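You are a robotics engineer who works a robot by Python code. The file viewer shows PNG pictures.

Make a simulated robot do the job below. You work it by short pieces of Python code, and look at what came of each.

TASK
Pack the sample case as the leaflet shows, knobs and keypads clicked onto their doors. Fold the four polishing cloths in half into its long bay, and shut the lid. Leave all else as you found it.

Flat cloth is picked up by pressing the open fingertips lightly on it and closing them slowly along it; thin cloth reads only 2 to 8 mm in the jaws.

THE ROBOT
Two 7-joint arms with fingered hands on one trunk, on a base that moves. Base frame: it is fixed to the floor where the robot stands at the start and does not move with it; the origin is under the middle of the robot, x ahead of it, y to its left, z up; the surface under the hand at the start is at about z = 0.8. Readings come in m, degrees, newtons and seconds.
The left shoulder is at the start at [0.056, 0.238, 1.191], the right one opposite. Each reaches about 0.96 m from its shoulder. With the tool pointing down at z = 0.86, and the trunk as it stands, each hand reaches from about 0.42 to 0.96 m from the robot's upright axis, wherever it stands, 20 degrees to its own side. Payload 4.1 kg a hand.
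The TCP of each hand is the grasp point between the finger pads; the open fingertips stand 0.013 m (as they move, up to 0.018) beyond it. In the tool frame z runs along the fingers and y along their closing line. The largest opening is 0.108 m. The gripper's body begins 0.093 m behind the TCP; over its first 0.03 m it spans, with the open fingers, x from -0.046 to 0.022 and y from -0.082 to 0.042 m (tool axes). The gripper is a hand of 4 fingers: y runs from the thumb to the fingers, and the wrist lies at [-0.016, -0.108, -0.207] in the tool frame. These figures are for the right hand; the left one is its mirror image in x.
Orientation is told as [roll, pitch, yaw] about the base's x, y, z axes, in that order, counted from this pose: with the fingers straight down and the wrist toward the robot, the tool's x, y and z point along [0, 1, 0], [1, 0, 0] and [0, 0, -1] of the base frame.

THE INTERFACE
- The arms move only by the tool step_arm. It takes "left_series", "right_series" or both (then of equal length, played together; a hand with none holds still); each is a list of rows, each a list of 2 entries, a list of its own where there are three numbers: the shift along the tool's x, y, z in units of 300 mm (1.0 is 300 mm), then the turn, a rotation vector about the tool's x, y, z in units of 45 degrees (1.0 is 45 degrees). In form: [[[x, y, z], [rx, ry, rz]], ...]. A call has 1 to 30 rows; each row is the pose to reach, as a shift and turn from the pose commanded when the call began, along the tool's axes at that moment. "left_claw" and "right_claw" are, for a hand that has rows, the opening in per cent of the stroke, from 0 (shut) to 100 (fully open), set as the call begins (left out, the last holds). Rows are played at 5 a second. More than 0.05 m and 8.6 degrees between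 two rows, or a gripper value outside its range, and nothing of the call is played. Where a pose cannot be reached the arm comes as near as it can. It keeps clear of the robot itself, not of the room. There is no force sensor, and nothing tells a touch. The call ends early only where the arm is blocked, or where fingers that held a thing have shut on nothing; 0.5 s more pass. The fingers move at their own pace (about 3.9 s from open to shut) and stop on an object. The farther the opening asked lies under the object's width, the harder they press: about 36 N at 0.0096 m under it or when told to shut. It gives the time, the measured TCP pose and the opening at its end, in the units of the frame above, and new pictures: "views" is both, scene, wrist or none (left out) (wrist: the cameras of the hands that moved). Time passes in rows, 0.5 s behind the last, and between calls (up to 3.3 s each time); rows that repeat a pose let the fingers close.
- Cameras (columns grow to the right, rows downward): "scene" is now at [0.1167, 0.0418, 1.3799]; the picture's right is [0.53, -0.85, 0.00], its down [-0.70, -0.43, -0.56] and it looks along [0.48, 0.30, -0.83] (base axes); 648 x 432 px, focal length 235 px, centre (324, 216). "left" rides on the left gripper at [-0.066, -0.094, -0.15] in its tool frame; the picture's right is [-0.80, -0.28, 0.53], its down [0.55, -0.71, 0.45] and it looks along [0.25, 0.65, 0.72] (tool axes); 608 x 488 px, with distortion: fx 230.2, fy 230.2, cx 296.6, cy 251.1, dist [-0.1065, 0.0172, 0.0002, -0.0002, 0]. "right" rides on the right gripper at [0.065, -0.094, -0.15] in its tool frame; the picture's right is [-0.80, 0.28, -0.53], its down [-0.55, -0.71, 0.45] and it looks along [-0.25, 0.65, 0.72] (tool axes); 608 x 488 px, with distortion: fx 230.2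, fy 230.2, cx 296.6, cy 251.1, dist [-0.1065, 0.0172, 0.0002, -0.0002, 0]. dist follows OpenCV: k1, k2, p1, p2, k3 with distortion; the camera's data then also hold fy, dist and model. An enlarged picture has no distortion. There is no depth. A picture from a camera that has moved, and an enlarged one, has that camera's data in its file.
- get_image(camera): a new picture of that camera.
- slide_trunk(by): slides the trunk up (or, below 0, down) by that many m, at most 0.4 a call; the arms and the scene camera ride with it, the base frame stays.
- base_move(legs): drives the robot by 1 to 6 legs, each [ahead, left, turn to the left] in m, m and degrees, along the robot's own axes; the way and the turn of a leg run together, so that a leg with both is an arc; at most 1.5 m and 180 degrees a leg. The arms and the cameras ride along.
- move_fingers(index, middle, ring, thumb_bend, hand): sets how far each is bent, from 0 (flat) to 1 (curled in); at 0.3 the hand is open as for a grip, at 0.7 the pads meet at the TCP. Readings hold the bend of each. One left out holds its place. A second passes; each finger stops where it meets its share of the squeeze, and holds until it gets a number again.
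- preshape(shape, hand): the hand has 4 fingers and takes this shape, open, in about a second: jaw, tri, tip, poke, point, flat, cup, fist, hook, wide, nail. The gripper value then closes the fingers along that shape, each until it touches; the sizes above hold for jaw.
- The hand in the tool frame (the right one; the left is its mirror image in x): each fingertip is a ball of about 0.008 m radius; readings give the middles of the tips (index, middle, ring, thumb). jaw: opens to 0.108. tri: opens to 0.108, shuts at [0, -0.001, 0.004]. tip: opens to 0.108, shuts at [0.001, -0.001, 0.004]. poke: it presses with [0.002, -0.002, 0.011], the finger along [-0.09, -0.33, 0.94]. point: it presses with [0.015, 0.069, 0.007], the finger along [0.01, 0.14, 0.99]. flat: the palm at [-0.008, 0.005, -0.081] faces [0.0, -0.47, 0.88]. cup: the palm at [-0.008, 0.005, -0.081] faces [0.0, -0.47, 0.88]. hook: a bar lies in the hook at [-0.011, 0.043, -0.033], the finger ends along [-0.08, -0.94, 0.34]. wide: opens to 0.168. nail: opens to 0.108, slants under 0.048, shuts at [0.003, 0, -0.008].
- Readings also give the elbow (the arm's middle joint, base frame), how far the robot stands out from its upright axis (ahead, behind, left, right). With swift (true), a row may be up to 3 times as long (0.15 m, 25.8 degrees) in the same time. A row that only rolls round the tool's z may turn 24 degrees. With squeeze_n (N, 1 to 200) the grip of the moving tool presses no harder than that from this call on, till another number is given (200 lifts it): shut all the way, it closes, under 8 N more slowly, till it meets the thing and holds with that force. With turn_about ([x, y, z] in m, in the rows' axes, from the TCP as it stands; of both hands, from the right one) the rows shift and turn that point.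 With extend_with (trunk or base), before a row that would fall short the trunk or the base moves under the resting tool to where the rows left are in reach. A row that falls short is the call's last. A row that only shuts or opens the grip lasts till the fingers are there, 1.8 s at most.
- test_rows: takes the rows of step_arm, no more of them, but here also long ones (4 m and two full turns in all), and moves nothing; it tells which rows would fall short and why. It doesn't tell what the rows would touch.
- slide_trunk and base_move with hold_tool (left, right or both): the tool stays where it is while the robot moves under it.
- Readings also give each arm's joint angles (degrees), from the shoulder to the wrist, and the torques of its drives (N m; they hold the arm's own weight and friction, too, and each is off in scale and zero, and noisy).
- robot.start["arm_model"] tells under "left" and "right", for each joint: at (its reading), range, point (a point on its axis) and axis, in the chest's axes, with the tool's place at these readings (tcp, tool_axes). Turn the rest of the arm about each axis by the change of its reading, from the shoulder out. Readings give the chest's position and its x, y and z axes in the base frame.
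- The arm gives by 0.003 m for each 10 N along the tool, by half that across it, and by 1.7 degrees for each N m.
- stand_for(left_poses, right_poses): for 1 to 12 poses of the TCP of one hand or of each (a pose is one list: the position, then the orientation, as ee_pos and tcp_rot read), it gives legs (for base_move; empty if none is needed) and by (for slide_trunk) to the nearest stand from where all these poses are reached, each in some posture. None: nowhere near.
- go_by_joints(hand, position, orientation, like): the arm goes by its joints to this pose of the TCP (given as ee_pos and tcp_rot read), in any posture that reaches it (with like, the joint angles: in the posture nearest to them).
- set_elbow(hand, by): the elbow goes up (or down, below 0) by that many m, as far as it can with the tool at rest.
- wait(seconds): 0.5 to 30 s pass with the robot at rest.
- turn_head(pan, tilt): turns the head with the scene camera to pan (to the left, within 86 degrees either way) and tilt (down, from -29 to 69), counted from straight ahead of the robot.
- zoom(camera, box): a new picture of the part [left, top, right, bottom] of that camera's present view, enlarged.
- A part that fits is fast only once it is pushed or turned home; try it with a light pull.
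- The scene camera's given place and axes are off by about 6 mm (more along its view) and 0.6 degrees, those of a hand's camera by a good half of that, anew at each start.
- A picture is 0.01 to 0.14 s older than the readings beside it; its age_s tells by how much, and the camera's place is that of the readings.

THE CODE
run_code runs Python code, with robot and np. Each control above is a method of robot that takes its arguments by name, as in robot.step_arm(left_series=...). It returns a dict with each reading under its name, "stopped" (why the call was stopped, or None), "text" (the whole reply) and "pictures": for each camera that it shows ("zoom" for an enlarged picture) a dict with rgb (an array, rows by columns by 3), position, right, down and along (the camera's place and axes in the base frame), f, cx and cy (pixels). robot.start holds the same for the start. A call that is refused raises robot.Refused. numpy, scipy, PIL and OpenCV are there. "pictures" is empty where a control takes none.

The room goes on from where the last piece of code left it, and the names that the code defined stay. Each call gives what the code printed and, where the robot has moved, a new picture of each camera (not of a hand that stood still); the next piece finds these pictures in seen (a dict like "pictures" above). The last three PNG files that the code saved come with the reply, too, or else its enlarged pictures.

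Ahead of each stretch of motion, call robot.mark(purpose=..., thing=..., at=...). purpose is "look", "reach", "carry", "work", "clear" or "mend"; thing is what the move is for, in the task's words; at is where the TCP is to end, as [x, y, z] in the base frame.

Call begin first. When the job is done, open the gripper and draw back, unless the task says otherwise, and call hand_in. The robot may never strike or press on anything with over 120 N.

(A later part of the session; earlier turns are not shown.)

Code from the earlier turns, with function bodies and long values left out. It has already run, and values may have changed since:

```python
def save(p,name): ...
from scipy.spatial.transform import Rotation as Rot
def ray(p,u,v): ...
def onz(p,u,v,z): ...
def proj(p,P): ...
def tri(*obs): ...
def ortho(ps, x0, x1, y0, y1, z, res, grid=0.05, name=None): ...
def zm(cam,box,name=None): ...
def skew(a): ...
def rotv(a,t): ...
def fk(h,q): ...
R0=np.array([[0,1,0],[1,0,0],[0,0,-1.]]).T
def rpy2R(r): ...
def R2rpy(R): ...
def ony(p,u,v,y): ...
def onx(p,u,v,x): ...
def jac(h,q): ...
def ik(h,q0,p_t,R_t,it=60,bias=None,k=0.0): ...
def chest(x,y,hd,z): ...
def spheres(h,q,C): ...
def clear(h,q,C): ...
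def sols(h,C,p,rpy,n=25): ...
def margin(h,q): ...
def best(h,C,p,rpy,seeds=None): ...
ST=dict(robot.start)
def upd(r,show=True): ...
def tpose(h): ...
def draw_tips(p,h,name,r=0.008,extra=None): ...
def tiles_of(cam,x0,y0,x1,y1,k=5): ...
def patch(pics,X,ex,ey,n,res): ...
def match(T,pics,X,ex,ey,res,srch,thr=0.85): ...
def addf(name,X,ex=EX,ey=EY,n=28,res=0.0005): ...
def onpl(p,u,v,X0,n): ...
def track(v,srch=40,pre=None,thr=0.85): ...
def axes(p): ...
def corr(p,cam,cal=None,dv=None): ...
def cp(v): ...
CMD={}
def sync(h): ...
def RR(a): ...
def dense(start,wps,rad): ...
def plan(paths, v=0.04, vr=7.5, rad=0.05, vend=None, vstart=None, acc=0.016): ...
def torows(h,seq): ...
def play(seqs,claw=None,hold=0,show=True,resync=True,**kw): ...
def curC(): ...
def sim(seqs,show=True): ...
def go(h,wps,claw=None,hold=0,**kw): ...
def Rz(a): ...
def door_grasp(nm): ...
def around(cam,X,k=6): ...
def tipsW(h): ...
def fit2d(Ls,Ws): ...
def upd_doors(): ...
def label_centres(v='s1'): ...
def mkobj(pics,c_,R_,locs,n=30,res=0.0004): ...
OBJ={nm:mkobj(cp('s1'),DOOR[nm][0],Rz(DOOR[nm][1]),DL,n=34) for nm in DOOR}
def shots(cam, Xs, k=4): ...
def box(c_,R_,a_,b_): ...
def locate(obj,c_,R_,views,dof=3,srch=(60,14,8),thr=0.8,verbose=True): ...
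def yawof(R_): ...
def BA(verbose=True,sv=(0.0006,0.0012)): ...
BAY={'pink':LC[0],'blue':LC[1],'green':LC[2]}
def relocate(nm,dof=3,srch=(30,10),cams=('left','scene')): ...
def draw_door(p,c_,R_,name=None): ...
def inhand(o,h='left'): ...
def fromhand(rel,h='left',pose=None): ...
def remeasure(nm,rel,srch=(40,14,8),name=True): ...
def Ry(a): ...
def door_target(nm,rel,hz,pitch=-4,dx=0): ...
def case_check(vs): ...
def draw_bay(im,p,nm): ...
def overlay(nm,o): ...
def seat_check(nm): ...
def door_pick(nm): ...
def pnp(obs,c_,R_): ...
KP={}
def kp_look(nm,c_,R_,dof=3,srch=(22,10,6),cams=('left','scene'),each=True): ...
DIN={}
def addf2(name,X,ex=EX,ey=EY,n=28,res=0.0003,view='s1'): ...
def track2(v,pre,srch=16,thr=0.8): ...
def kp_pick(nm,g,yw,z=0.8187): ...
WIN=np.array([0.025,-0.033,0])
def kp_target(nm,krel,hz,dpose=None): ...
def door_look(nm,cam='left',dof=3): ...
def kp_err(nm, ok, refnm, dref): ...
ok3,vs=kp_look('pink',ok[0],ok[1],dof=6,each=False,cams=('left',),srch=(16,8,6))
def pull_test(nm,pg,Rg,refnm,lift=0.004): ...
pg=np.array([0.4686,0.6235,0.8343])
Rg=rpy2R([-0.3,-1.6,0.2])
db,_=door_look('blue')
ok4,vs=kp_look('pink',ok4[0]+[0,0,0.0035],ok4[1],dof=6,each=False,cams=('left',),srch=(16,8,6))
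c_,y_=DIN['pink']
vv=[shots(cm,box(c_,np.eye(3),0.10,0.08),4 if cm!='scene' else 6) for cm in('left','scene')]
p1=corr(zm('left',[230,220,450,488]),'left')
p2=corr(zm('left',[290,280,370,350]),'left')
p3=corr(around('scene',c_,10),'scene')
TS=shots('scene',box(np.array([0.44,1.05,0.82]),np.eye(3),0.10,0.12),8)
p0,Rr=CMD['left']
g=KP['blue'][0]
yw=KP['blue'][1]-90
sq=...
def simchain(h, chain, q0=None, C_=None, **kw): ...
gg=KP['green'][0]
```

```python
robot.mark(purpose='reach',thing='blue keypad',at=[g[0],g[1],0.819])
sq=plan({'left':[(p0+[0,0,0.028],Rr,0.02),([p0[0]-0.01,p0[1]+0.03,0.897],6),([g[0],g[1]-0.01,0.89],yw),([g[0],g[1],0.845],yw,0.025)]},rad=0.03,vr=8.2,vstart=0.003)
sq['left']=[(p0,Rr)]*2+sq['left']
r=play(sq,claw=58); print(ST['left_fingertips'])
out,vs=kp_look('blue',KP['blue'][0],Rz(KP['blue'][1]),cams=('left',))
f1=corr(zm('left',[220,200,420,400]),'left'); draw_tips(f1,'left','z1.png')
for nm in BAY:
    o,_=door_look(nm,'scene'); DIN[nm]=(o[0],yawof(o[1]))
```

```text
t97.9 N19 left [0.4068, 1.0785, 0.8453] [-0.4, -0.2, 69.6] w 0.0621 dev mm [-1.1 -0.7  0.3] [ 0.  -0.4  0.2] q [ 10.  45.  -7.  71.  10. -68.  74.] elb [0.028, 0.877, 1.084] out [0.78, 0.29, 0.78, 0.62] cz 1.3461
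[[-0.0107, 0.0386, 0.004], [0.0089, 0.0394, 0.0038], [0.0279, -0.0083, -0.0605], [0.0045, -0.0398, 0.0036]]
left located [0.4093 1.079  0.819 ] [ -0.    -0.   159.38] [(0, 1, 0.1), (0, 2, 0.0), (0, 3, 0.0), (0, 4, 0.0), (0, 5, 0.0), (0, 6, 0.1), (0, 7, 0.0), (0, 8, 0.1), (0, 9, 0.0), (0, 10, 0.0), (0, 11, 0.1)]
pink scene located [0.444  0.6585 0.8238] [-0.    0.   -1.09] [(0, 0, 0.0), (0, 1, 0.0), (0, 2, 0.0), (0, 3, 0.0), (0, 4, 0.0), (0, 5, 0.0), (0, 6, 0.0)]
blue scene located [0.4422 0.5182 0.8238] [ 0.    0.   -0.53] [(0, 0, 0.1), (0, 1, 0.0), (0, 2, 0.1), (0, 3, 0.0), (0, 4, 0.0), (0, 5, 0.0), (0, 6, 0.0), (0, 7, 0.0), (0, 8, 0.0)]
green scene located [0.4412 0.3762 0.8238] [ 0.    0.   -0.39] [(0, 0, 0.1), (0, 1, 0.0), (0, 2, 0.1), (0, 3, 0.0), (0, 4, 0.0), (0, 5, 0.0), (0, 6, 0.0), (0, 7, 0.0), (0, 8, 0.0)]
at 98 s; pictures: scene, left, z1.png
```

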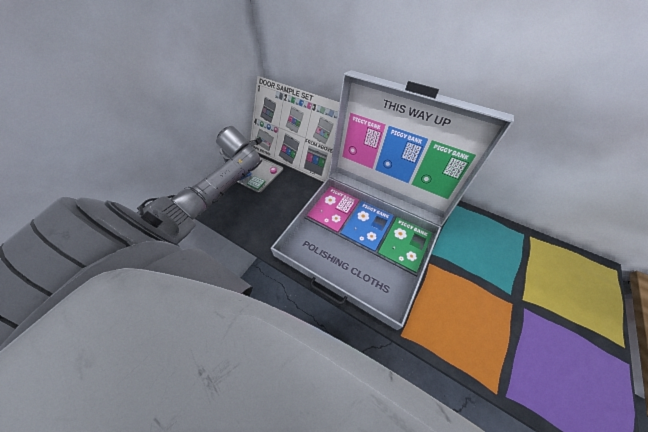

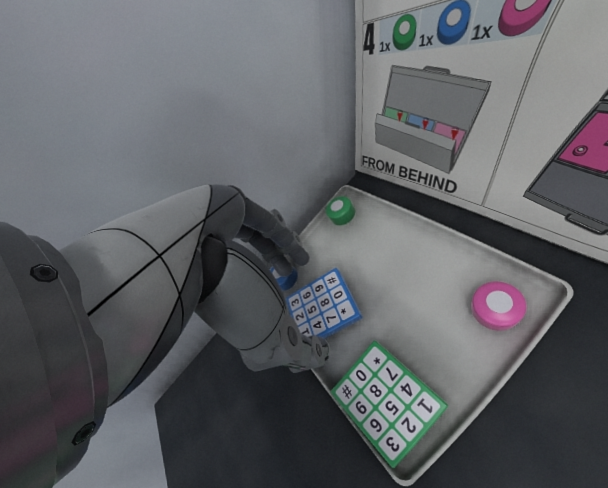

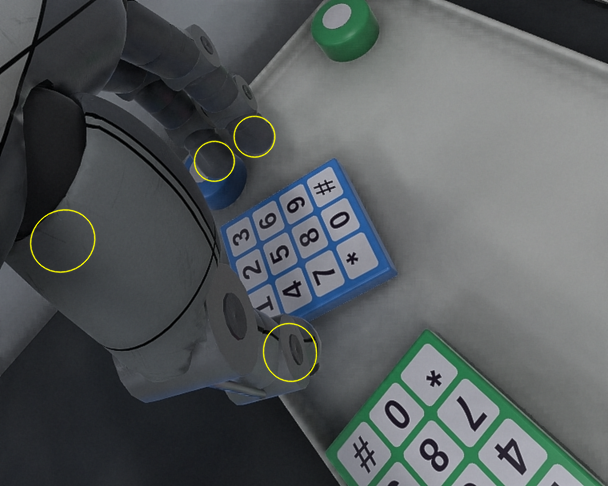

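```python
g=out[0][0].copy(); kyaw=yawof(out[0][1]); yw=kyaw-90
if kp_pick('blue',g,yw,z=0.819):
    o,vs=kp_look('blue',g+[0,0,0.025],Rz(kyaw),dof=6,each=False,cams=('left',))
    f1=corr(zm('left',[220,220,400,370]),'left'); draw_tips(f1,'left','z1.png')
    krel=inhand(o); pt,Rt=kp_target('blue',krel,0.0135); print(pt,R2rpy(Rt))
    sync('left'); p0,Rr=CMD['left']
    sq=plan({'left':[([p0[0],p0[1]-0.03,0.897],60),([0.43,0.77,0.90],-17),([pt[0]-0.007,pt[1]+0.008,0.895],Rt),(pt,Rt,0.02)]},vr=8.2,rad=0.035); sim(sq)
```

```text
t98.9 N3 left [0.409, 1.0794, 0.8189] [0.1, 0.1, 69.3] w 0.0621 dev mm [-0.3  0.4 -0.1] [-0.1  0.1 -0.1] q [ 12.  43.  -8.  66.   9. -64.  74.] elb [0.038, 0.868, 1.079] out [0.78, 0.29, 0.78, 0.62] cz 1.346
t100.2 N1 left [0.4091, 1.0791, 0.819] [0.1, 0.1, 69.3] w 0.0449 dev mm [-0.2  0.1  0. ] [-0.1  0.1 -0.1] q [ 12.  43.  -8.  66.   9. -64.  74.] elb [0.038, 0.868, 1.079] out [0.78, 0.29, 0.78, 0.62] cz 1.346
t101.3 N3 left [0.4092, 1.0791, 0.8437] [0.1, 0.1, 69.3] w 0.0445 dev mm [-0.1  0.1 -0.3] [-0.1  0.1 -0.1] q [ 11.  45.  -7.  70.  10. -68.  73.] elb [0.033, 0.875, 1.084] out [0.78, 0.29, 0.78, 0.62] cz 1.346
[[-0.0085, 0.0299, 0.0051], [0.0085, 0.0299, 0.0037], [0.0269, -0.0044, -0.071], [0.0032, -0.0312, 0.0035]]
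located [0.4097 1.0791 0.844 ] [  0.34  -0.73 159.33] [(0, 3, 0.1), (0, 4, 0.0), (0, 5, 0.0), (0, 6, 0.1), (0, 7, 0.0), (0, 8, 0.0), (0, 9, 0.0), (0, 10, 0.0), (0, 11, 0.0)]
[0.4674 0.4851 0.846 ] [ -0.631   -0.2429 -90.5606]
sim left N 24 q end [ 42.  36. -54.  85.  84. -59. -51.] clear wall/lid/z/body [0.094 0.024 0.046 0.288] margin 35 err 0.0
every row is in reach
left fingertips at the last pose, as now bent (base frame): [[0.458, 0.455, 0.84], [0.476, 0.455, 0.841], [0.495, 0.489, 0.916], [0.471, 0.516, 0.842]]
at 101 s; pictures: scene, left, z1.png
```

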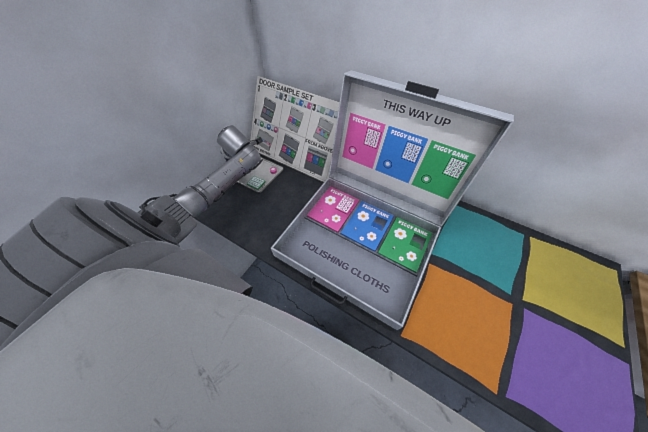

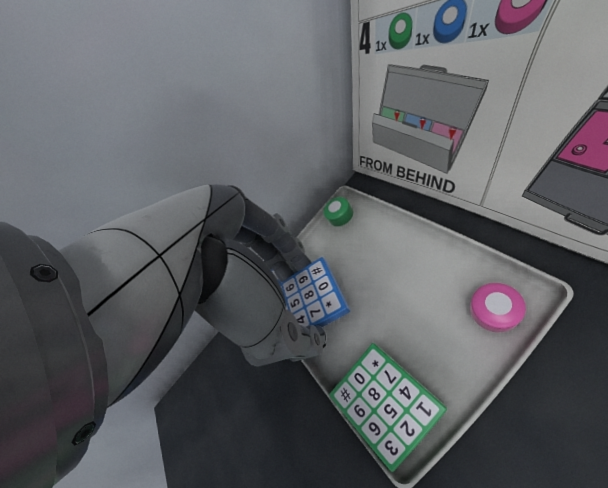

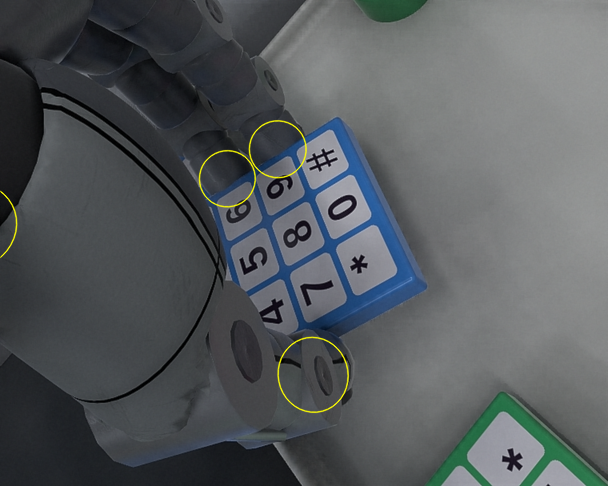

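```python
def spheres(h,q,C):
    p,R,P,A=fk(h,q); s=-1 if h=='left' else 1; S=[]
    for t in (0.4,0.7,1): S.append((P[1]+(P[3]-P[1])*t,0.062))
    E=P[4]+A[4]*((P[5]-P[4])@A[4])
    for t in (0,0.5,1): S.append((P[4]+(E-P[4])*t,0.052))
    S+= [(P[5],0.052),(P[6],0.045),(p+R@np.array([-0.016*s,-0.075,-0.16]),0.04),(p+R@np.array([-0.014*s,-0.03,-0.11]),0.04),(p+R@np.array([0.065*s,-0.094,-0.15]),0.028)]
    return np.array([C[0]+C[1]@a for a,r in S]),np.array([r for a,r in S])
def clear(h,q,C):
    X,r=spheres(h,q,C); wall=(1.184-X[:,1]-r).min(); lx=0.545+0.21*(X[:,2]-0.856)
    d=np.sqrt(np.maximum(lx-X[:,0],0)**2+np.maximum(np.maximum(0.295-X[:,1],X[:,1]-0.745),0)**2+np.maximum(X[:,2]-1.24,0)**2)-r
    Xc=(X-C[0])@C[1]; body=(np.sqrt(np.maximum(np.abs(Xc[3:,0]-0.03)-0.03,0)**2+np.maximum(np.abs(Xc[3:,1])-0.06,0)**2)-0.12-r[3:]).min()
    return wall,d.min(),(X[:,2]-r-0.86).min(),body
sim(sq)
```

```text
sim left N 24 q end [ 42.  36. -54.  85.  84. -59. -51.] clear wall/lid/z/body [0.094 0.043 0.056 0.3  ] margin 35 err 0.0
every row is in reach
left fingertips at the last pose, as now bent (base frame): [[0.458, 0.455, 0.84], [0.476, 0.455, 0.841], [0.495, 0.489, 0.916], [0.471, 0.516, 0.842]]
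at 101 s; pictures: scene
```

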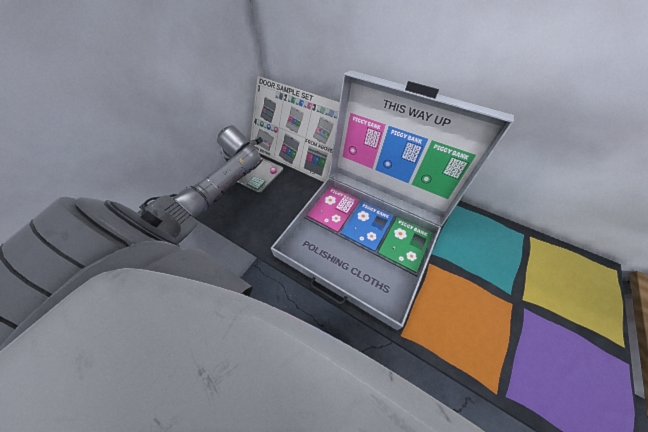

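```python
r=play(sq)
ok,vs=kp_look('blue',*fromhand(krel),dof=6,each=False,cams=('left',),srch=(12,6))
db,_=door_look('blue'); dg,_=door_look('green'); door_look('blue','scene')
oks,_=kp_look('blue',*ok,dof=3,each=False,cams=('scene',),srch=(16,6))
if db: kp_err('blue',ok,'blue',db)
if dg: kp_err('blue',ok,'green',dg)
p1=corr(zm('left',[230,220,410,370]),'left'); draw_door(p1,*(db or (DIN['blue'][0],Rz(DIN['blue'][1]))),'z1.png');
p3=corr(around('scene',ok[0],10),'scene'); draw_door(p3,DIN['blue'][0],Rz(DIN['blue'][1]),'z3.png');
```

```text
t107.4 N24 left [0.4672, 0.4849, 0.845] [-0.6, -0.3, -90.4] w 0.0451 dev mm [-0.2 -0.2 -1. ] [-0.1 -0.   0.2] q [ 41.  36. -53.  86.  83. -60. -50.] elb [0.204, 0.784, 1.127] out [0.78, 0.29, 0.49, 0.62] cz 1.3448
located [0.4682 0.4863 0.8461] [ 0.4  -0.14 -0.34] [(0, 3, 0.1), (0, 4, 0.0), (0, 5, 0.0), (0, 6, 0.1), (0, 7, 0.1), (0, 8, 0.0), (0, 9, 0.0), (0, 10, 0.0), (0, 11, 0.1)]
blue left located [0.4419 0.5185 0.8238] [ 0.   -0.   -0.63] [(0, 0, 0.4), (0, 1, 0.0), (0, 2, 0.4), (0, 3, 0.2), (0, 4, 0.2), (0, 5, 0.2), (0, 6, 0.2)]
green left located [0.4405 0.376  0.8238] [-0.   -0.   -0.39] [(0, 3, 0.0), (0, 4, 0.0)]
blue scene located [0.4419 0.5182 0.8238] [-0.    0.   -0.36] [(0, 1, 0.0), (0, 2, 0.0), (0, 3, 0.1), (0, 4, 0.1)]
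located [0.4679 0.4853 0.8461] [ 0.4  -0.14 -0.4 ] [(0, 0, 0.1), (0, 1, 0.1), (0, 2, 0.0), (0, 3, 0.1), (0, 4, 0.0), (0, 5, 0.1), (0, 6, 0.0), (0, 7, 0.0), (0, 8, 0.1), (0, 9, 0.0), (0, 10, 0.0), (0, 11, 0.0)]
to go mm [ -1.6  -1.  -22.3] yaw -0.29
to go mm [ -1.9  -1.5 -22.3] yaw -0.19
at 107 s; pictures: scene, left, z1.png, z3.png
```

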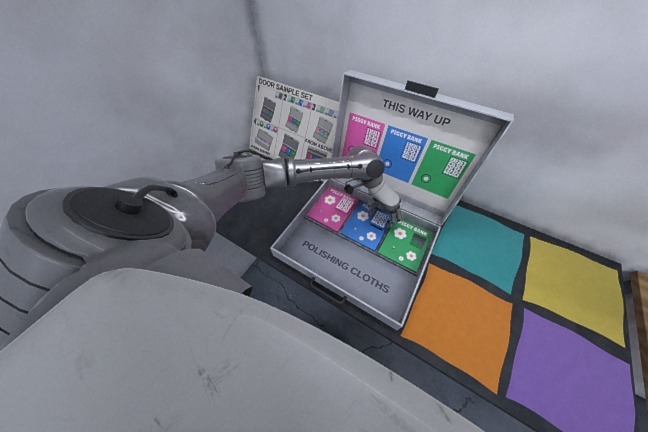

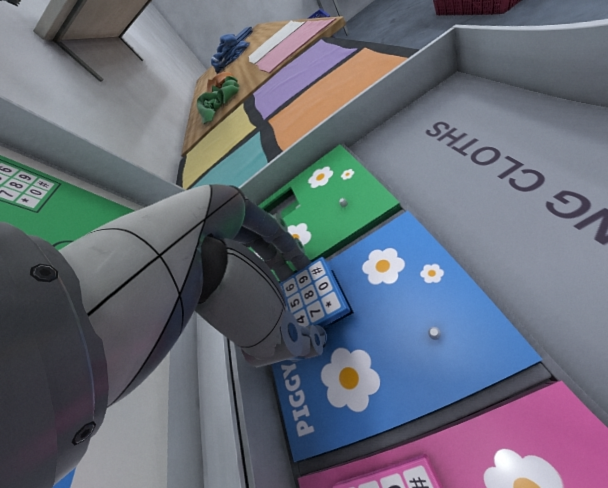

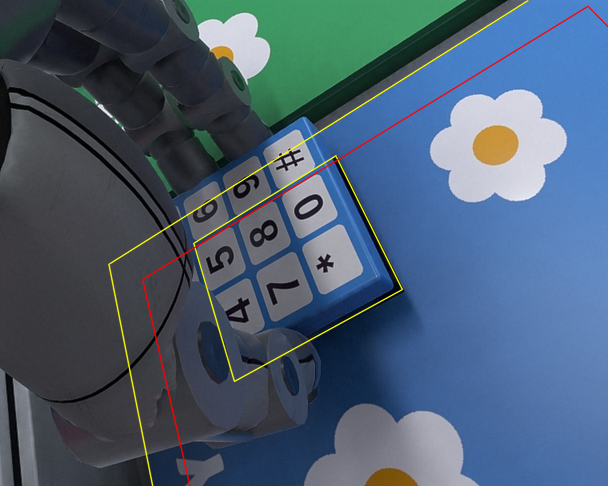

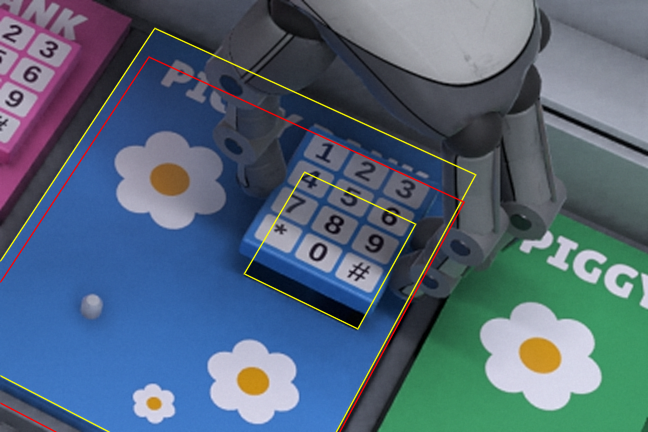

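```python
sync('left'); p0,Rr=CMD['left']; R2_=Rz(-0.15)@Rr; d_=np.array([-0.0018,-0.0005,0])
r=play({'left':[(p0+d_*0.7+[0,0,-0.001],R2_),(p0+d_+[0,0,-0.0025],R2_),(p0+d_+[0,0,-0.0045],R2_),(p0+d_+[0,0,-0.007],R2_),(p0+d_+[0,0,-0.0095],R2_)]})
def kp_both(nm,guess,dof=6):
    o,vs=kp_look(nm,*guess,dof=dof,each=False,srch=(16,8,6))
    c_,y_=DIN[nm]; vv=[shots(cm,box(c_,np.eye(3),0.10,0.08),4 if cm!='scene' else 6) for cm in('left','scene')]
    d=locate(OBJ[nm],c_,Rz(y_),vv,dof=4,srch=(14,8))
    if o and d: print('keypad in door frame mm',np.round((d[1].T@(o[0]-d[0])-WIN)*1e3,1),'yaw',round(yawof(o[1])-yawof(d[1]),2))
    return o,d
ok,d=kp_both('blue',fromhand(krel))
p3=corr(around('scene',ok[0],14),'scene'); save(p3,'z3.png')
```

```text
t108.9 N5 left [0.466, 0.4844, 0.8362] [-0.7, -0.2, -90.7] w 0.045 dev mm [0.6 0.  0.7] [ 0.1  0.1 -0.2] q [ 41.  36. -53.  85.  83. -59. -52.] elb [0.203, 0.781, 1.123] out [0.78, 0.29, 0.49, 0.62] cz 1.3448
located [0.4674 0.4851 0.836 ] [-0.   -0.72 -0.75] [(0, 3, 0.1), (0, 4, 0.1), (0, 5, 0.1), (0, 6, 0.1), (0, 7, 0.0), (0, 8, 0.0), (0, 9, 0.1), (0, 10, 0.2), (0, 11, 0.2), (1, 0, 0.0), (1, 1, 0.0), (1, 2, 0.0), (1, 3, 0.1), (1, 4, 0.0), (1, 5, 0.0), (1, 6, 0.1), (1, 7, 0.1), (1, 8, 0.0), (1, 9, 0.0), (1, 10, 0.1), (1, 11, 0.0)]
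located [0.442  0.5183 0.8239] [ 0.   -0.   -0.43] [(0, 0, 0.5), (0, 1, 0.1), (0, 2, 0.2), (0, 3, 0.2), (0, 4, 0.2), (0, 5, 0.4), (0, 6, 0.3), (1, 1, 0.5), (1, 2, 0.3), (1, 3, 0.3), (1, 4, 0.2)]
keypad in door frame mm [ 0.7 -0.  12.2] yaw -0.32
at 109 s; pictures: scene, left, z3.png
```

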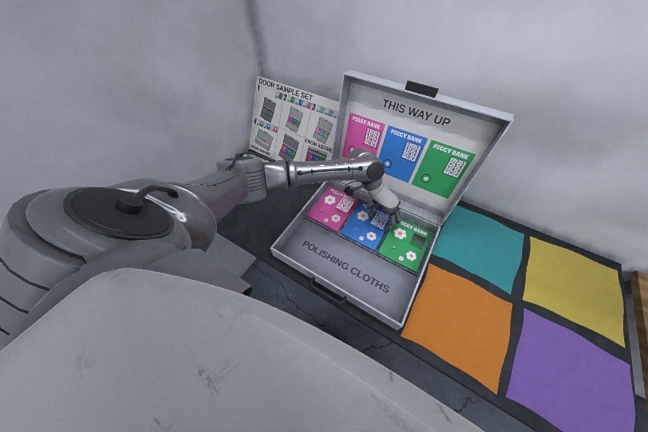

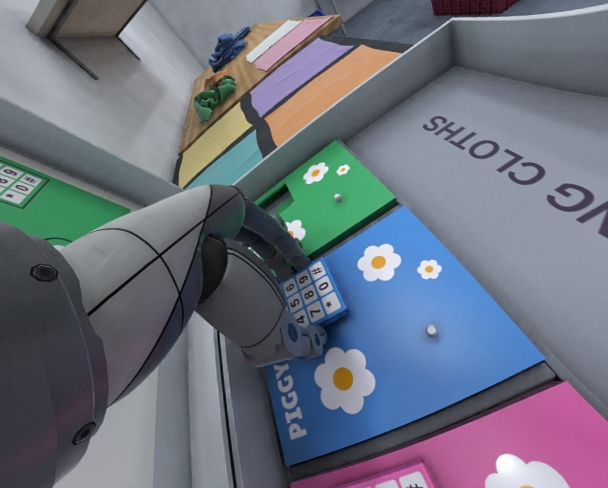

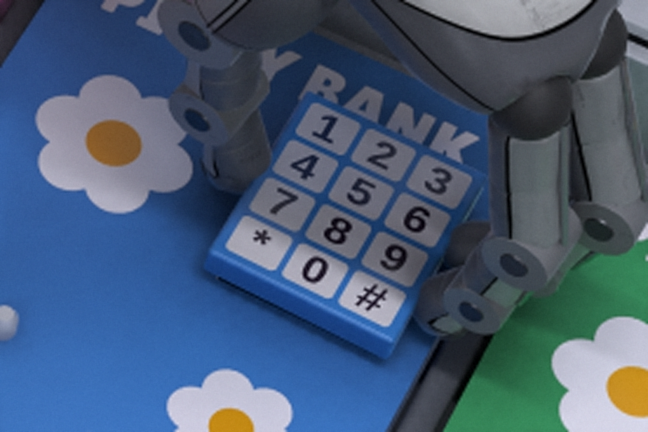

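```python
def kp_press(nm,ok,clawopen,F=0.012):
    sync('left'); p0,Rr=CMD['left']
    robot.mark(purpose='work',thing=nm+' keypad',at=list(p0+[0,0,0.009]))
    play({'left':[(p0,Rr),(p0+[0,0,0.001],Rr),(p0+[0,0,0.008],Rr),(p0+[0,0,0.015],Rr),(p0+[0,0,0.018],Rr)]},claw=clawopen)
    o,d=kp_both(nm,ok); hz=(o[0]-d[0])[2]; tilt=np.degrees(np.arccos(o[1][2,2])); print('rest height',hz,'tilt',tilt)
    if not(0.008<hz<0.0125 and tilt<2.5): return None
    pc=np.array([p0[0],p0[1],p0[2]+0.017])
    s=[(pc,Rr)]*6+[(np.r_[pc[:2],z],Rr) for z in np.linspace(0.850,0.8453-F,7)]
    play({'left':s},claw=8,squeeze_n=36,hold=1)
    play({'left':[(np.r_[pc[:2],0.8405],Rr),(np.r_[pc[:2],0.848],Rr)]+[(pc,Rr)]*6},claw=clawopen)
    o,d=kp_both(nm,o); return p0,Rr,o,d
res_=kp_press('blue',ok,54)
p3=corr(around('scene',ok[0],14),'scene'); save(p3,'z3.png')
```

```text
t111.2 N5 left [0.4656, 0.4847, 0.8537] [-0.6, -0.2, -90.7] w 0.059 dev mm [-0.4  0.3 -0.5] [-0.  -0.1  0. ] q [ 42.  37. -53.  88.  83. -60. -50.] elb [0.204, 0.788, 1.129] out [0.78, 0.29, 0.5, 0.62] cz 1.3448
located [0.4676 0.4854 0.8334] [-0.3  -0.45 -0.18] [(0, 3, 0.2), (0, 4, 0.2), (0, 5, 0.1), (0, 6, 0.2), (0, 7, 0.1), (0, 8, 0.1), (0, 9, 0.3), (0, 10, 0.3), (0, 11, 0.3), (1, 0, 0.1), (1, 1, 0.0), (1, 2, 0.1), (1, 3, 0.1), (1, 4, 0.1), (1, 5, 0.1), (1, 6, 0.1), (1, 7, 0.2), (1, 8, 0.2), (1, 9, 0.2), (1, 10, 0.2), (1, 11, 0.1)]
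located [0.4425 0.5185 0.8235] [ 0.   -0.   -0.55] [(0, 0, 0.4), (0, 1, 0.1), (0, 2, 0.5), (0, 3, 0.4), (0, 4, 0.4), (0, 5, 0.4), (0, 6, 0.3), (1, 0, 0.5), (1, 1, 0.1), (1, 2, 0.2), (1, 3, 0.3), (1, 4, 0.3), (1, 5, 0.2)]
keypad in door frame mm [0.4 0.2 9.9] yaw 0.37
rest height 0.009890989379443438 tilt 0.5403554286067305
t114.5 N14 left [0.4662, 0.4832, 0.845] [-0.5, -0.2, -90.7] w 0.0091 dev mm [ 0.2 -1.2 11.7] [-0.  -0.2  0. ] q [ 42.  36. -53.  85.  83. -60. -51.] elb [0.205, 0.78, 1.126] out [0.78, 0.29, 0.49, 0.62] cz 1.3449
t116.3 N8 left [0.466, 0.4848, 0.8536] [-0.6, -0.2, -90.7] w 0.0587 dev mm [0.  0.4 0.4] [-0.  -0.1  0. ] q [ 42.  37. -53.  87.  83. -61. -50.] elb [0.204, 0.787, 1.129] out [0.78, 0.29, 0.5, 0.62] cz 1.3448
located [0.4675 0.4851 0.8323] [-0.13 -0.33 -0.38] [(0, 2, 0.2), (0, 3, 0.2), (0, 4, 0.2), (0, 5, 0.1), (0, 6, 0.2), (0, 7, 0.1), (0, 8, 0.1), (0, 9, 0.3), (0, 10, 0.3), (0, 11, 0.3), (1, 0, 0.1), (1, 1, 0.1), (1, 2, 0.1), (1, 3, 0.1), (1, 4, 0.1), (1, 5, 0.1), (1, 6, 0.1), (1, 7, 0.2), (1, 8, 0.2), (1, 9, 0.2), (1, 10, 0.2), (1, 11, 0.1)]
located [0.4428 0.5184 0.8236] [ 0.   -0.   -0.54] [(0, 0, 0.4), (0, 1, 0.1), (0, 2, 0.6), (0, 3, 0.4), (0, 4, 0.4), (0, 5, 0.4), (0, 6, 0.2), (1, 0, 0.5), (1, 1, 0.1), (1, 2, 0.2), (1, 3, 0.3), (1, 4, 0.3), (1, 5, 0.1)]
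keypad in door frame mm [ 0.1 -0.   8.7] yaw 0.16
at 116 s; pictures: scene, left, z3.png
```

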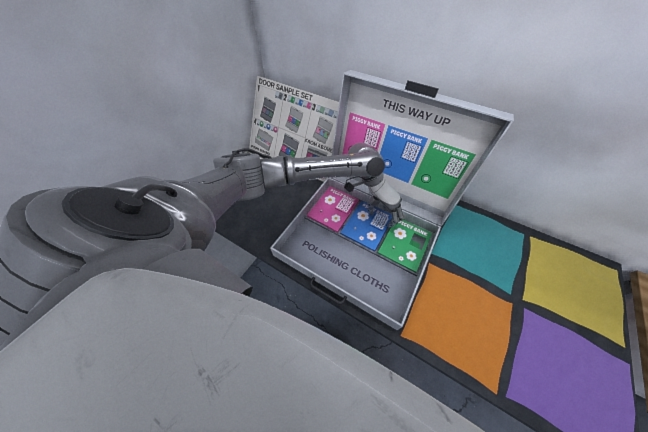

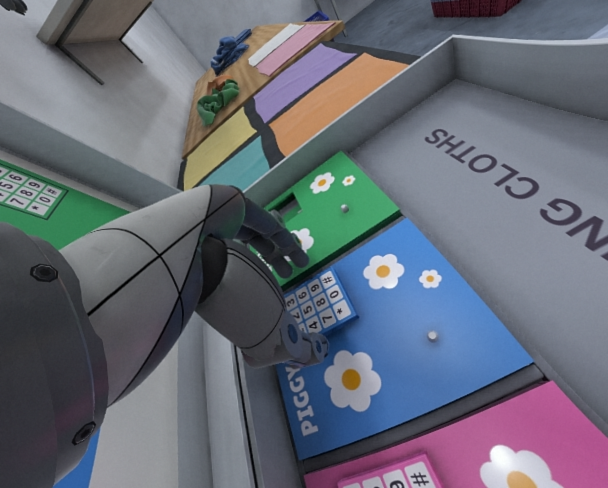

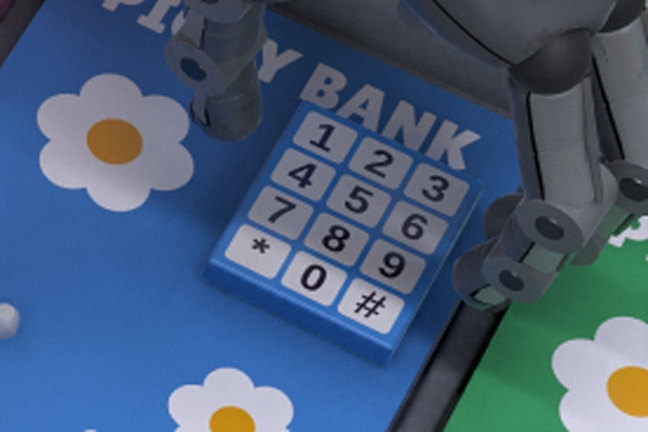

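```python
def kp_pull(nm,p0,Rr,o,d):
    sync('left'); Rg=Rr@Rot.from_euler('x',-0.9,degrees=True).as_matrix()
    if (Rg@[0,-1,0])[2]>(Rr@[0,-1,0])[2]: Rg=Rr@Rot.from_euler('x',0.9,degrees=True).as_matrix()
    pg=np.array([p0[0],p0[1],0.8352])
    robot.mark(purpose='work',thing=nm+' keypad',at=list(pg))
    go('left',[(pg,Rg)],v=0.009); play({'left':[CMD['left']]},claw=25,squeeze_n=10)
    go('left',[(pg+[0,0,0.0055],Rg)],v=0.003)
    o2,d2=kp_both(nm,(o[0]+[0,0,0.004],o[1])); print('keypad rose',round((o2[0]-o[0])[2]*1e3,1),'door rose',round((d2[0]-d[0])[2]*1e3,1))
    go('left',[(pg+[0,0,0.001],Rg)],v=0.004)
kp_pull('blue',*res_)
```

```text
t117.2 N3 left [0.4661, 0.4836, 0.8366] [-0.7, -1.0, -90.8] w 0.059 dev mm [ 0.1 -0.8  1.4] [ 0.1 -0.  -0.1] q [ 41.  35. -52.  84.  83. -60. -52.] elb [0.202, 0.78, 1.121] out [0.78, 0.29, 0.49, 0.62] cz 1.3449
t118.5 N1 left [0.4663, 0.4834, 0.8364] [-0.7, -0.8, -90.8] w 0.0444 dev mm [ 0.3 -1.   1.2] [ 0.3 -0.  -0.1] q [ 41.  35. -53.  84.  83. -60. -52.] elb [0.202, 0.78, 1.121] out [0.78, 0.29, 0.49, 0.62] cz 1.3448
t119.4 N2 left [0.4661, 0.4843, 0.8397] [-0.8, -1.1, -90.7] w 0.0439 dev mm [ 0.1 -0.1 -1. ] [ 0.   0.1 -0. ] q [ 41.  36. -52.  85.  84. -60. -52.] elb [0.202, 0.782, 1.122] out [0.78, 0.29, 0.49, 0.62] cz 1.3448
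located [0.467  0.4863 0.836 ] [-0.86 -1.22 -0.3 ] [(0, 3, 0.1), (0, 4, 0.2), (0, 5, 0.2), (0, 6, 0.1), (0, 7, 0.1), (0, 8, 0.1), (0, 9, 0.0), (0, 10, 0.1), (0, 11, 0.1), (1, 0, 0.0), (1, 1, 0.1), (1, 2, 0.1), (1, 3, 0.0), (1, 4, 0.1), (1, 5, 0.1), (1, 6, 0.0), (1, 7, 0.0), (1, 8, 0.1), (1, 9, 0.0), (1, 10, 0.1), (1, 11, 0.1)]
located [0.4424 0.5194 0.826 ] [ 0.   -0.   -0.59] [(0, 0, 0.6), (0, 1, 0.4), (0, 2, 0.3), (0, 3, 0.1), (0, 4, 0.3), (0, 5, 0.9), (0, 6, 1.1), (1, 1, 0.8), (1, 2, 0.3), (1, 3, 0.3), (1, 4, 0.6)]
keypad in door frame mm [-0.1  0.1  9.9] yaw 0.29
keypad rose 3.7 door rose 2.5
t120.4 N2 left [0.4659, 0.4841, 0.8364] [-0.8, -1.0, -90.7] w 0.044 dev mm [-0.1 -0.3  0.2] [ 0.1  0.1 -0. ] q [ 41.  35. -52.  84.  83. -60. -52.] elb [0.202, 0.78, 1.121] out [0.78, 0.29, 0.49, 0.63] cz 1.3449
at 120 s; pictures: scene, left, 943_zoom.png, 944_zoom.png, 946_zoom.png
```

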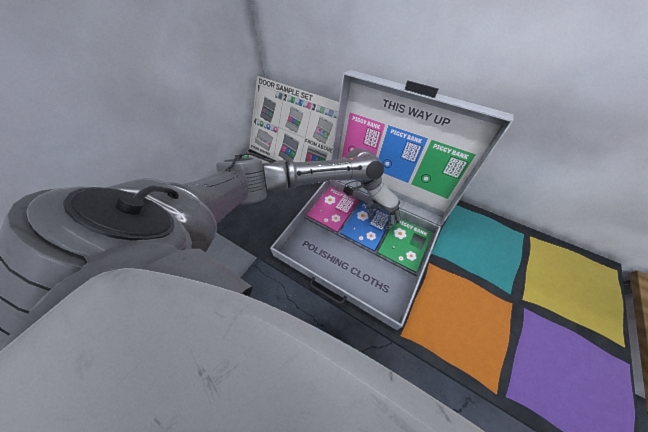

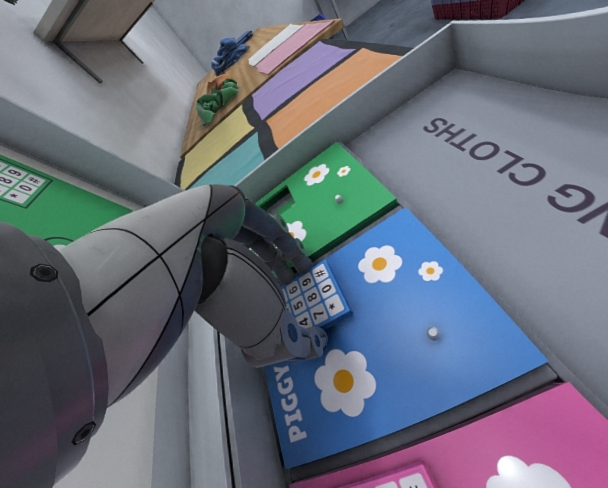

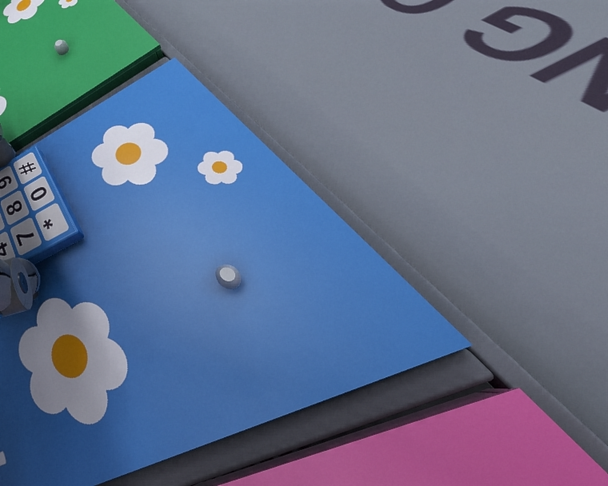

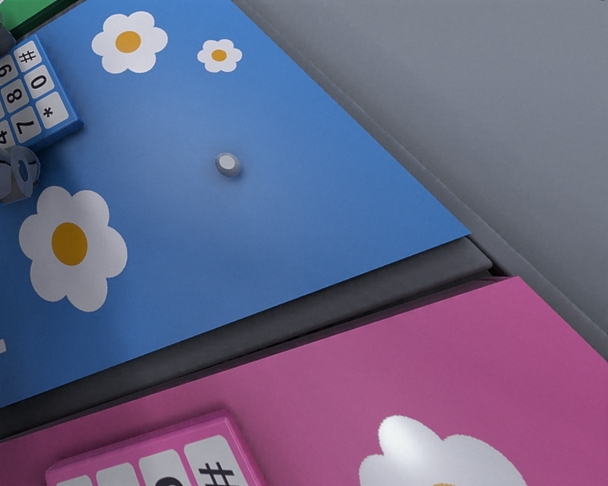

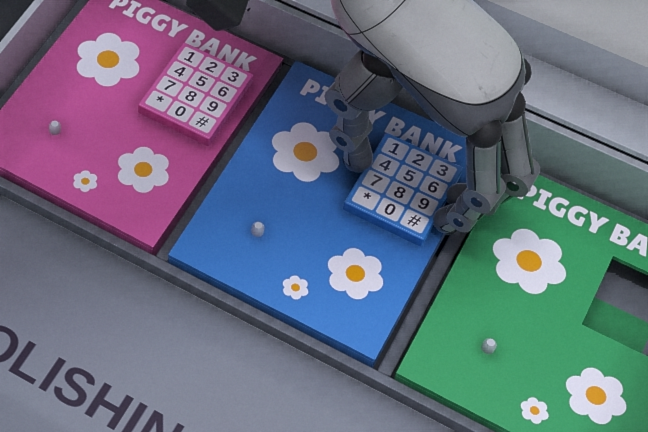

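```python
sync('left'); p0,Rr=CMD['left']; gg=KP['green'][0]
chain=[[([0.46,0.5,0.895],-85),([gg[0],gg[1],0.89],2),([gg[0]+0.02,gg[1],0.82],2)],[([gg[0]+0.02,gg[1]-0.03,0.897],5),([0.44,0.36,0.895],88),([0.467,0.344,0.836],90)],[([0.45,0.36,0.895],85),([0.491,0.983,0.89],30),([0.491,0.983,0.815],30)],[([0.49,0.96,0.895],30),([0.40,0.686,0.895],0),([0.40,0.686,0.84],0)],[([0.40,0.7,0.895],0),([0.496,1.142,0.89],10),([0.496,1.142,0.815],10)]]
for dz in(-0.05,-0.09,-0.13):
    C_=curC(); C_=(C_[0]+[0,0,dz],C_[1]); q,e=ik('left',np.array(ST['left_joint angles']),C_[1].T@(p0-C_[0]),C_[1].T@Rr); print('dz',dz); simchain('left',chain,q,C_)
print(robot.stand_for(left_poses=[[0.467,0.344,0.836,0,0,90],[0.467,0.344,0.895,0,0,90],[0.415,0.996,0.82,0,0,2],[0.496,1.142,0.815,0,0,10]])['text'])
```

```text
dz -0.05
N 18 q [  4.  67. -24.  86.  57. -34.  16.] wall/lid/z/body [0.124 0.047 0.03  0.308] margin 33 err 0.0
N 21 q [  45.  -21.  -24.   45.  -23. -113.  128.] wall/lid/z/body [0.129 0.015 0.022 0.096] margin 2 err 0.0849
N 21 q [ 18.  30.  11.  73.  13. -62.  20.] wall/lid/z/body [0.164 0.019 0.025 0.117] margin 2 err 0.0613
N 13 q [  1.  17.  -7. 116.   9. -78.  15.] wall/lid/z/body [0.167 0.143 0.007 0.135] margin 23 err 0.0002
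N 16 q [ 39.  55. -30.  25.  91. -40. -34.] wall/lid/z/body [-0.006  0.155  0.009  0.141] margin 19 err 0.0328
dz -0.09
N 18 q [  4.  72. -23.  91.  59. -36.  19.] wall/lid/z/body [0.124 0.047 0.03  0.315] margin 30 err 0.0
N 21 q [  71.    6.  -84.   70.   66. -112.  170.] wall/lid/z/body [0.13  0.032 0.042 0.21 ] margin 2 err 0.0457
N 21 q [  54.   78. -102.   83.   30.  -27.  102.] wall/lid/z/body [0.164 0.037 0.025 0.249] margin 2 err 0.0198
N 13 q [  57.   76. -103.  122.    7.  -49.  105.] wall/lid/z/body [0.161 0.143 0.037 0.254] margin 18 err 0.0003
N 16 q [  52.   60. -145.   22.   59.   38.  100.] wall/lid/z/body [-0.012  0.155  0.037  0.257] margin 2 err 0.0677
dz -0.13
N 18 q [  3.  77. -23.  95.  62. -37.  22.] wall/lid/z/body [0.124 0.047 0.03  0.32 ] margin 27 err 0.0
N 21 q [  75.    8.  -84.   75.   71. -113.  170.] wall/lid/z/body [0.13  0.035 0.042 0.209] margin 2 err 0.0531
N 21 q [  58.   82. -102.   88.   35.  -29.   97.] wall/lid/z/body [0.162 0.041 0.025 0.249] margin 2 err 0.0326
N 13 q [  60.   79. -102.  127.   12.  -50.  101.] wall/lid/z/body [0.158 0.143 0.037 0.251] margin 13 err 0.0
N 16 q [ 54.  69. -83.  34. 135. -33. -32.] wall/lid/z/body [-0.007  0.155  0.025  0.254] margin 13 err 0.0002
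legs: [[0.15, 0.075, 0.0]]
by: -0.2
at 120 s; pictures: scene
```

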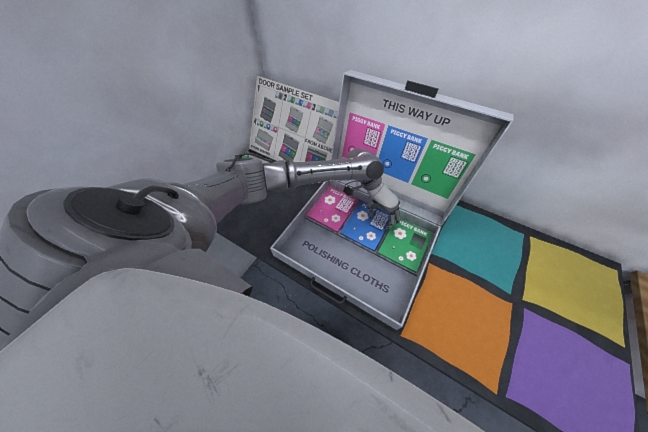

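```python
def tilted(yaw,tilt): return Rz(yaw)@Rot.from_euler('x',tilt,degrees=True).as_matrix()@R0
def simq(h,chain,q,C_,start):
    keep=CMD[h]; CMD[h]=start; out=[]
    for wps in chain:
        s=plan({h:wps},v=0.06,vr=12,acc=0.05)[h]; sc=[]
        for p,R in s:
            q,e=ik(h,q,C_[1].T@(p-C_[0]),C_[1].T@R,it=15); c_=clear(h,q,C_); sc.append([margin(h,q) if e<0.002 else -1,c_[0],c_[1],c_[3]])
        out.append(np.min(sc,0)); CMD[h]=s[-1]
    CMD[h]=keep; return np.array(out),q
TK=tilted(25,18); TP=tilted(0,18)
chainK=[[([gg[0]+0.02,gg[1]-0.03,0.897],5),([0.44,0.36,0.895],88),([0.467,0.344,0.836],90)],[([0.45,0.36,0.895],85),([0.491,0.983,0.89],TK),([0.491,0.983,0.815],TK)],[([0.49,0.96,0.895],TK),([0.40,0.686,0.895],TP),([0.40,0.686,0.84],TP)],[([0.40,0.7,0.895],TP),([0.496,1.142,0.89],TK),([0.496,1.142,0.815],TK)],[([0.496,1.12,0.895],TK),([0.40,0.404,0.895],TP),([0.40,0.404,0.84],TP)]]
qpick=simchain('left',chain[:1]); Cc=curC(); pk=(np.array([gg[0]+0.02,gg[1],0.85]),RR(2))
res=[]
for x in(-0.14,-0.07,0.0):
  for y in(0.20,0.26,0.32,0.375):
    for z in(1.345,1.41):
        q=qpick.copy()
        for t_ in np.linspace(0,1,6):
            C_=(Cc[0]+t_*(np.array([x,y,z])-Cc[0]),Cc[1]); q,e=ik('left',q,C_[1].T@(pk[0]-C_[0]),C_[1].T@pk[1])
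        o_,_=simq('left',chainK,q,C_,pk); print(x,y,z,'margins',o_[:,0].round(0),'wall',o_[:,1].min().round(3),'lid',o_[:,2].min().round(3),'body',o_[:,3].round(2))
```

```text
N 18 q [  6.  61. -25.  79.  57. -32.  10.] wall/lid/z/body [0.124 0.047 0.03  0.298] margin 38 err 0.0002
-0.14 0.2 1.345 margins [-1. -1. -1. -1. -1.] wall 0.047 lid 0.088 body [0.32 0.34 0.38 0.38 0.27]
-0.14 0.2 1.41 margins [-1. -1. -1. -1. -1.] wall 0.038 lid 0.033 body [0.12 0.09 0.24 0.24 0.16]
-0.14 0.26 1.345 margins [-1. -1. 35. -1. -1.] wall 0.089 lid 0.032 body [0.12 0.12 0.21 0.22 0.15]
-0.14 0.26 1.41 margins [-1. -1. 33. -1. -1.] wall 0.138 lid 0.032 body [0.13 0.14 0.3  0.3  0.16]
-0.14 0.32 1.345 margins [-1.  2. 34. -1. -1.] wall 0.048 lid 0.032 body [0.11 0.12 0.17 0.18 0.15]
-0.14 0.32 1.41 margins [ 3.  5. 42. -1. -1.] wall 0.07 lid 0.032 body [0.11 0.13 0.21 0.22 0.15]
-0.14 0.375 1.345 margins [-1. -1. 32. -1. 13.] wall 0.033 lid 0.013 body [0.11 0.13 0.16 0.16 0.13]
-0.14 0.375 1.41 margins [-1.  9. 37. -1. -1.] wall 0.046 lid 0.028 body [0.09 0.21 0.22 0.23 0.15]
-0.07 0.2 1.345 margins [-1. -1. 30. -1. -1.] wall 0.108 lid 0.032 body [0.07 0.06 0.22 0.23 0.1 ]
-0.07 0.2 1.41 margins [-1. -1. -1. -1. -1.] wall 0.014 lid 0.299 body [0.12 0.17 0.24 0.25 0.12]
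-0.07 0.26 1.345 margins [-1.  2. 26. -1. -1.] wall 0.054 lid -0.052 body [0.04 0.05 0.17 0.18 0.13]
-0.07 0.26 1.41 margins [-1.  2. 35. -1. -1.] wall 0.076 lid 0.032 body [0.05 0.06 0.2  0.21 0.08]
-0.07 0.32 1.345 margins [-1. -1. 24. 17. 19.] wall 0.033 lid 0.028 body [ 0.03  0.05  0.13  0.14 -0.05]
-0.07 0.32 1.41 margins [ 2.  3. 33. -1. -1.] wall 0.043 lid 0.032 body [0.04 0.05 0.16 0.17 0.08]
-0.07 0.375 1.345 margins [-1. -1. 23. 22. 19.] wall 0.033 lid 0.014 body [ 0.03  0.06  0.1   0.11 -0.03]
-0.07 0.375 1.41 margins [-1. -1. 31. 23. 21.] wall 0.033 lid 0.017 body [0.02 0.06 0.13 0.14 0.02]
0.0 0.2 1.345 margins [-1.  2. 22. -1. -1.] wall 0.056 lid 0.032 body [-0.02 -0.01  0.19  0.2   0.12]
0.0 0.2 1.41 margins [-1.  2. 33. -1. -1.] wall 0.09 lid 0.032 body [-0.01 -0.    0.22  0.23  0.03]
0.0 0.26 1.345 margins [-1.  2. 18. -1. 13.] wall 0.033 lid 0.032 body [-0.03 -0.01  0.14  0.15  0.01]
0.0 0.26 1.41 margins [-1.  2. 28. -1. -1.] wall 0.054 lid 0.032 body [-0.03 -0.01  0.17  0.17  0.06]
0.0 0.32 1.345 margins [-1. -1. 15. 15. 17.] wall 0.033 lid 0.019 body [-0.04 -0.01  0.1   0.11 -0.06]
0.0 0.32 1.41 margins [-1.  2. 25. 25. 24.] wall 0.033 lid 0.031 body [-0.05 -0.02  0.12  0.13 -0.03]
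0.0 0.375 1.345 margins [-1. -1. 14. 13. 18.] wall 0.033 lid 0.0 body [-0.04 -0.01  0.06  0.07 -0.09]
0.0 0.375 1.41 margins [-1. -1. 24. 23. 22.] wall 0.033 lid 0.025 body [-0.06 -0.01  0.08  0.09 -0.05]
at 120 s; pictures: none, as the robot has not moved
```

```python
o=locate(OBJ['kgreen'],KP['green'][0],Rz(KP['green'][1]),[shots('scene',box(KP['green'][0],np.eye(3),0.05,0.05),8)],dof=3,srch=(20,6)); KP['green']=(o[0],yawof(o[1]))
sync('left'); p0,Rr=CMD['left']; g=KP['green'][0]+[0.001,-0.003,0]; yw=KP['green'][1]+90
robot.mark(purpose='reach',thing='green keypad',at=[g[0]+0.02,g[1],0.819])
sq=plan({'left':[(p0+[0,0,0.028],Rr,0.02),([p0[0]-0.015,p0[1]+0.03,0.897],-83),([g[0],g[1]-0.01,0.89],yw),([g[0],g[1],0.845],yw,0.025)]},rad=0.03,vr=8.2,vstart=0.003)
sq['left']=[(p0,Rr)]*2+sq['left']; sim(sq)
r=play(sq,claw=56); print(ST['left_fingertips'])
out,vs=kp_look('green',KP['green'][0],Rz(KP['green'][1]),cams=('left',))
f1=corr(zm('left',[220,200,420,400]),'left'); draw_tips(f1,'left','z1.png')
for nm in BAY:
    o,_=door_look(nm,'scene'); DIN[nm]=(o[0],yawof(o[1]))
```

```text
locate: too few 0
Traceback (most recent call last):
  File "code70", line 2, in <module>
    o=locate(OBJ['kgreen'],KP['green'][0],Rz(KP['green'][1]),[shots('scene',box(KP['green'][0],np.eye(3),0.05,0.05),8)],dof=3,srch=(20,6)); KP['green']=(o[0],yawof(o[1]))
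                                                                                                                                                         ~^^^
TypeError: 'NoneType' object is not subscriptable
at 120 s; pictures: 952_zoom.png
```

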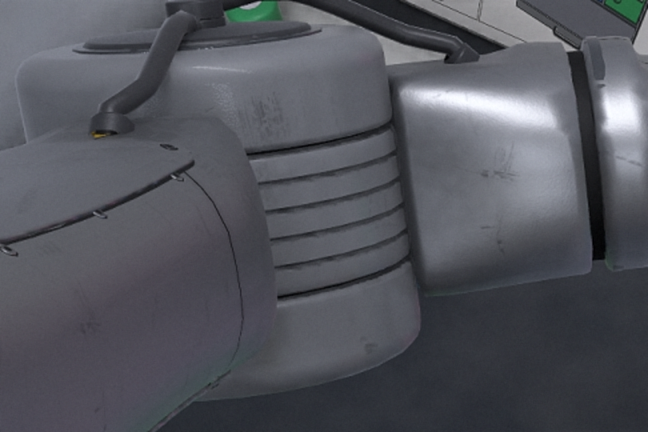

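```python
sync('left'); p0,Rr=CMD['left']; g=KP['green'][0]+[0.001,-0.003,0]; yw=KP['green'][1]+90
robot.mark(purpose='reach',thing='green keypad',at=[g[0]+0.02,g[1],0.819])
sq=plan({'left':[(p0+[0,0,0.028],Rr,0.02),([p0[0]-0.015,p0[1]+0.03,0.897],-83),([g[0],g[1]-0.01,0.89],yw),([g[0],g[1],0.845],yw,0.025)]},rad=0.03,vr=8.2,vstart=0.003)
sq['left']=[(p0,Rr)]*2+sq['left']; sim(sq)
r=play(sq,claw=56); print(ST['left_fingertips'])
out,vs=kp_look('green',KP['green'][0],Rz(KP['green'][1]),cams=('left',))
f1=corr(zm('left',[220,200,420,400]),'left'); draw_tips(f1,'left','z1.png')
for nm in BAY:
    o,_=door_look(nm,'scene'); DIN[nm]=(o[0],yawof(o[1]))
```

```text
sim left N 20 q end [  1.  64. -22.  86.  55. -33.  15.] clear wall/lid/z/body [0.127 0.042 0.046 0.296] margin 37 err 0.0002
every row is in reach
left fingertips at the last pose, as now bent (base frame): [[0.425, 0.984, 0.838], [0.424, 1.003, 0.839], [0.39, 1.021, 0.914], [0.363, 0.995, 0.84]]
t126.5 N20 left [0.3961, 0.993, 0.8435] [0.0, 0.0, 2.0] w 0.0606 dev mm [-0.2  0.  -1.5] [ 0.   0.  -0.1] q [  1.  64. -22.  87.  53. -33.  16.] elb [-0.034, 0.952, 1.169] out [0.78, 0.29, 0.68, 0.62] cz 1.3453
[[-0.0108, 0.0378, 0.0052], [0.0086, 0.0377, 0.0043], [0.0268, -0.0074, -0.0597], [0.0039, -0.0376, 0.0037]]
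left located [0.3959 0.9955 0.819 ] [  0.    -0.   -87.95] [(0, 0, 0.0), (0, 1, 0.0), (0, 2, 0.0), (0, 3, 0.0), (0, 4, 0.0), (0, 5, 0.1), (0, 6, 0.0), (0, 7, 0.0), (0, 8, 0.0), (0, 9, 0.0)]
pink scene located [0.4439 0.6584 0.8238] [-0.    0.   -1.09] [(0, 0, 0.0), (0, 1, 0.0), (0, 2, 0.0), (0, 3, 0.0), (0, 4, 0.1), (0, 5, 0.0), (0, 6, 0.0)]
blue scene located [0.4422 0.519  0.8238] [ 0.    0.   -0.56] [(0, 0, 0.0), (0, 1, 0.0), (0, 2, 0.0), (0, 3, 0.0), (0, 4, 0.0), (0, 5, 0.0), (0, 6, 0.0)]
green scene located [0.441  0.3761 0.8238] [ 0.    0.   -0.39] [(0, 0, 0.1), (0, 1, 0.0), (0, 2, 0.1), (0, 3, 0.0), (0, 4, 0.1), (0, 5, 0.0), (0, 6, 0.0), (0, 7, 0.0), (0, 8, 0.0)]
at 127 s; pictures: scene, left, z1.png
```

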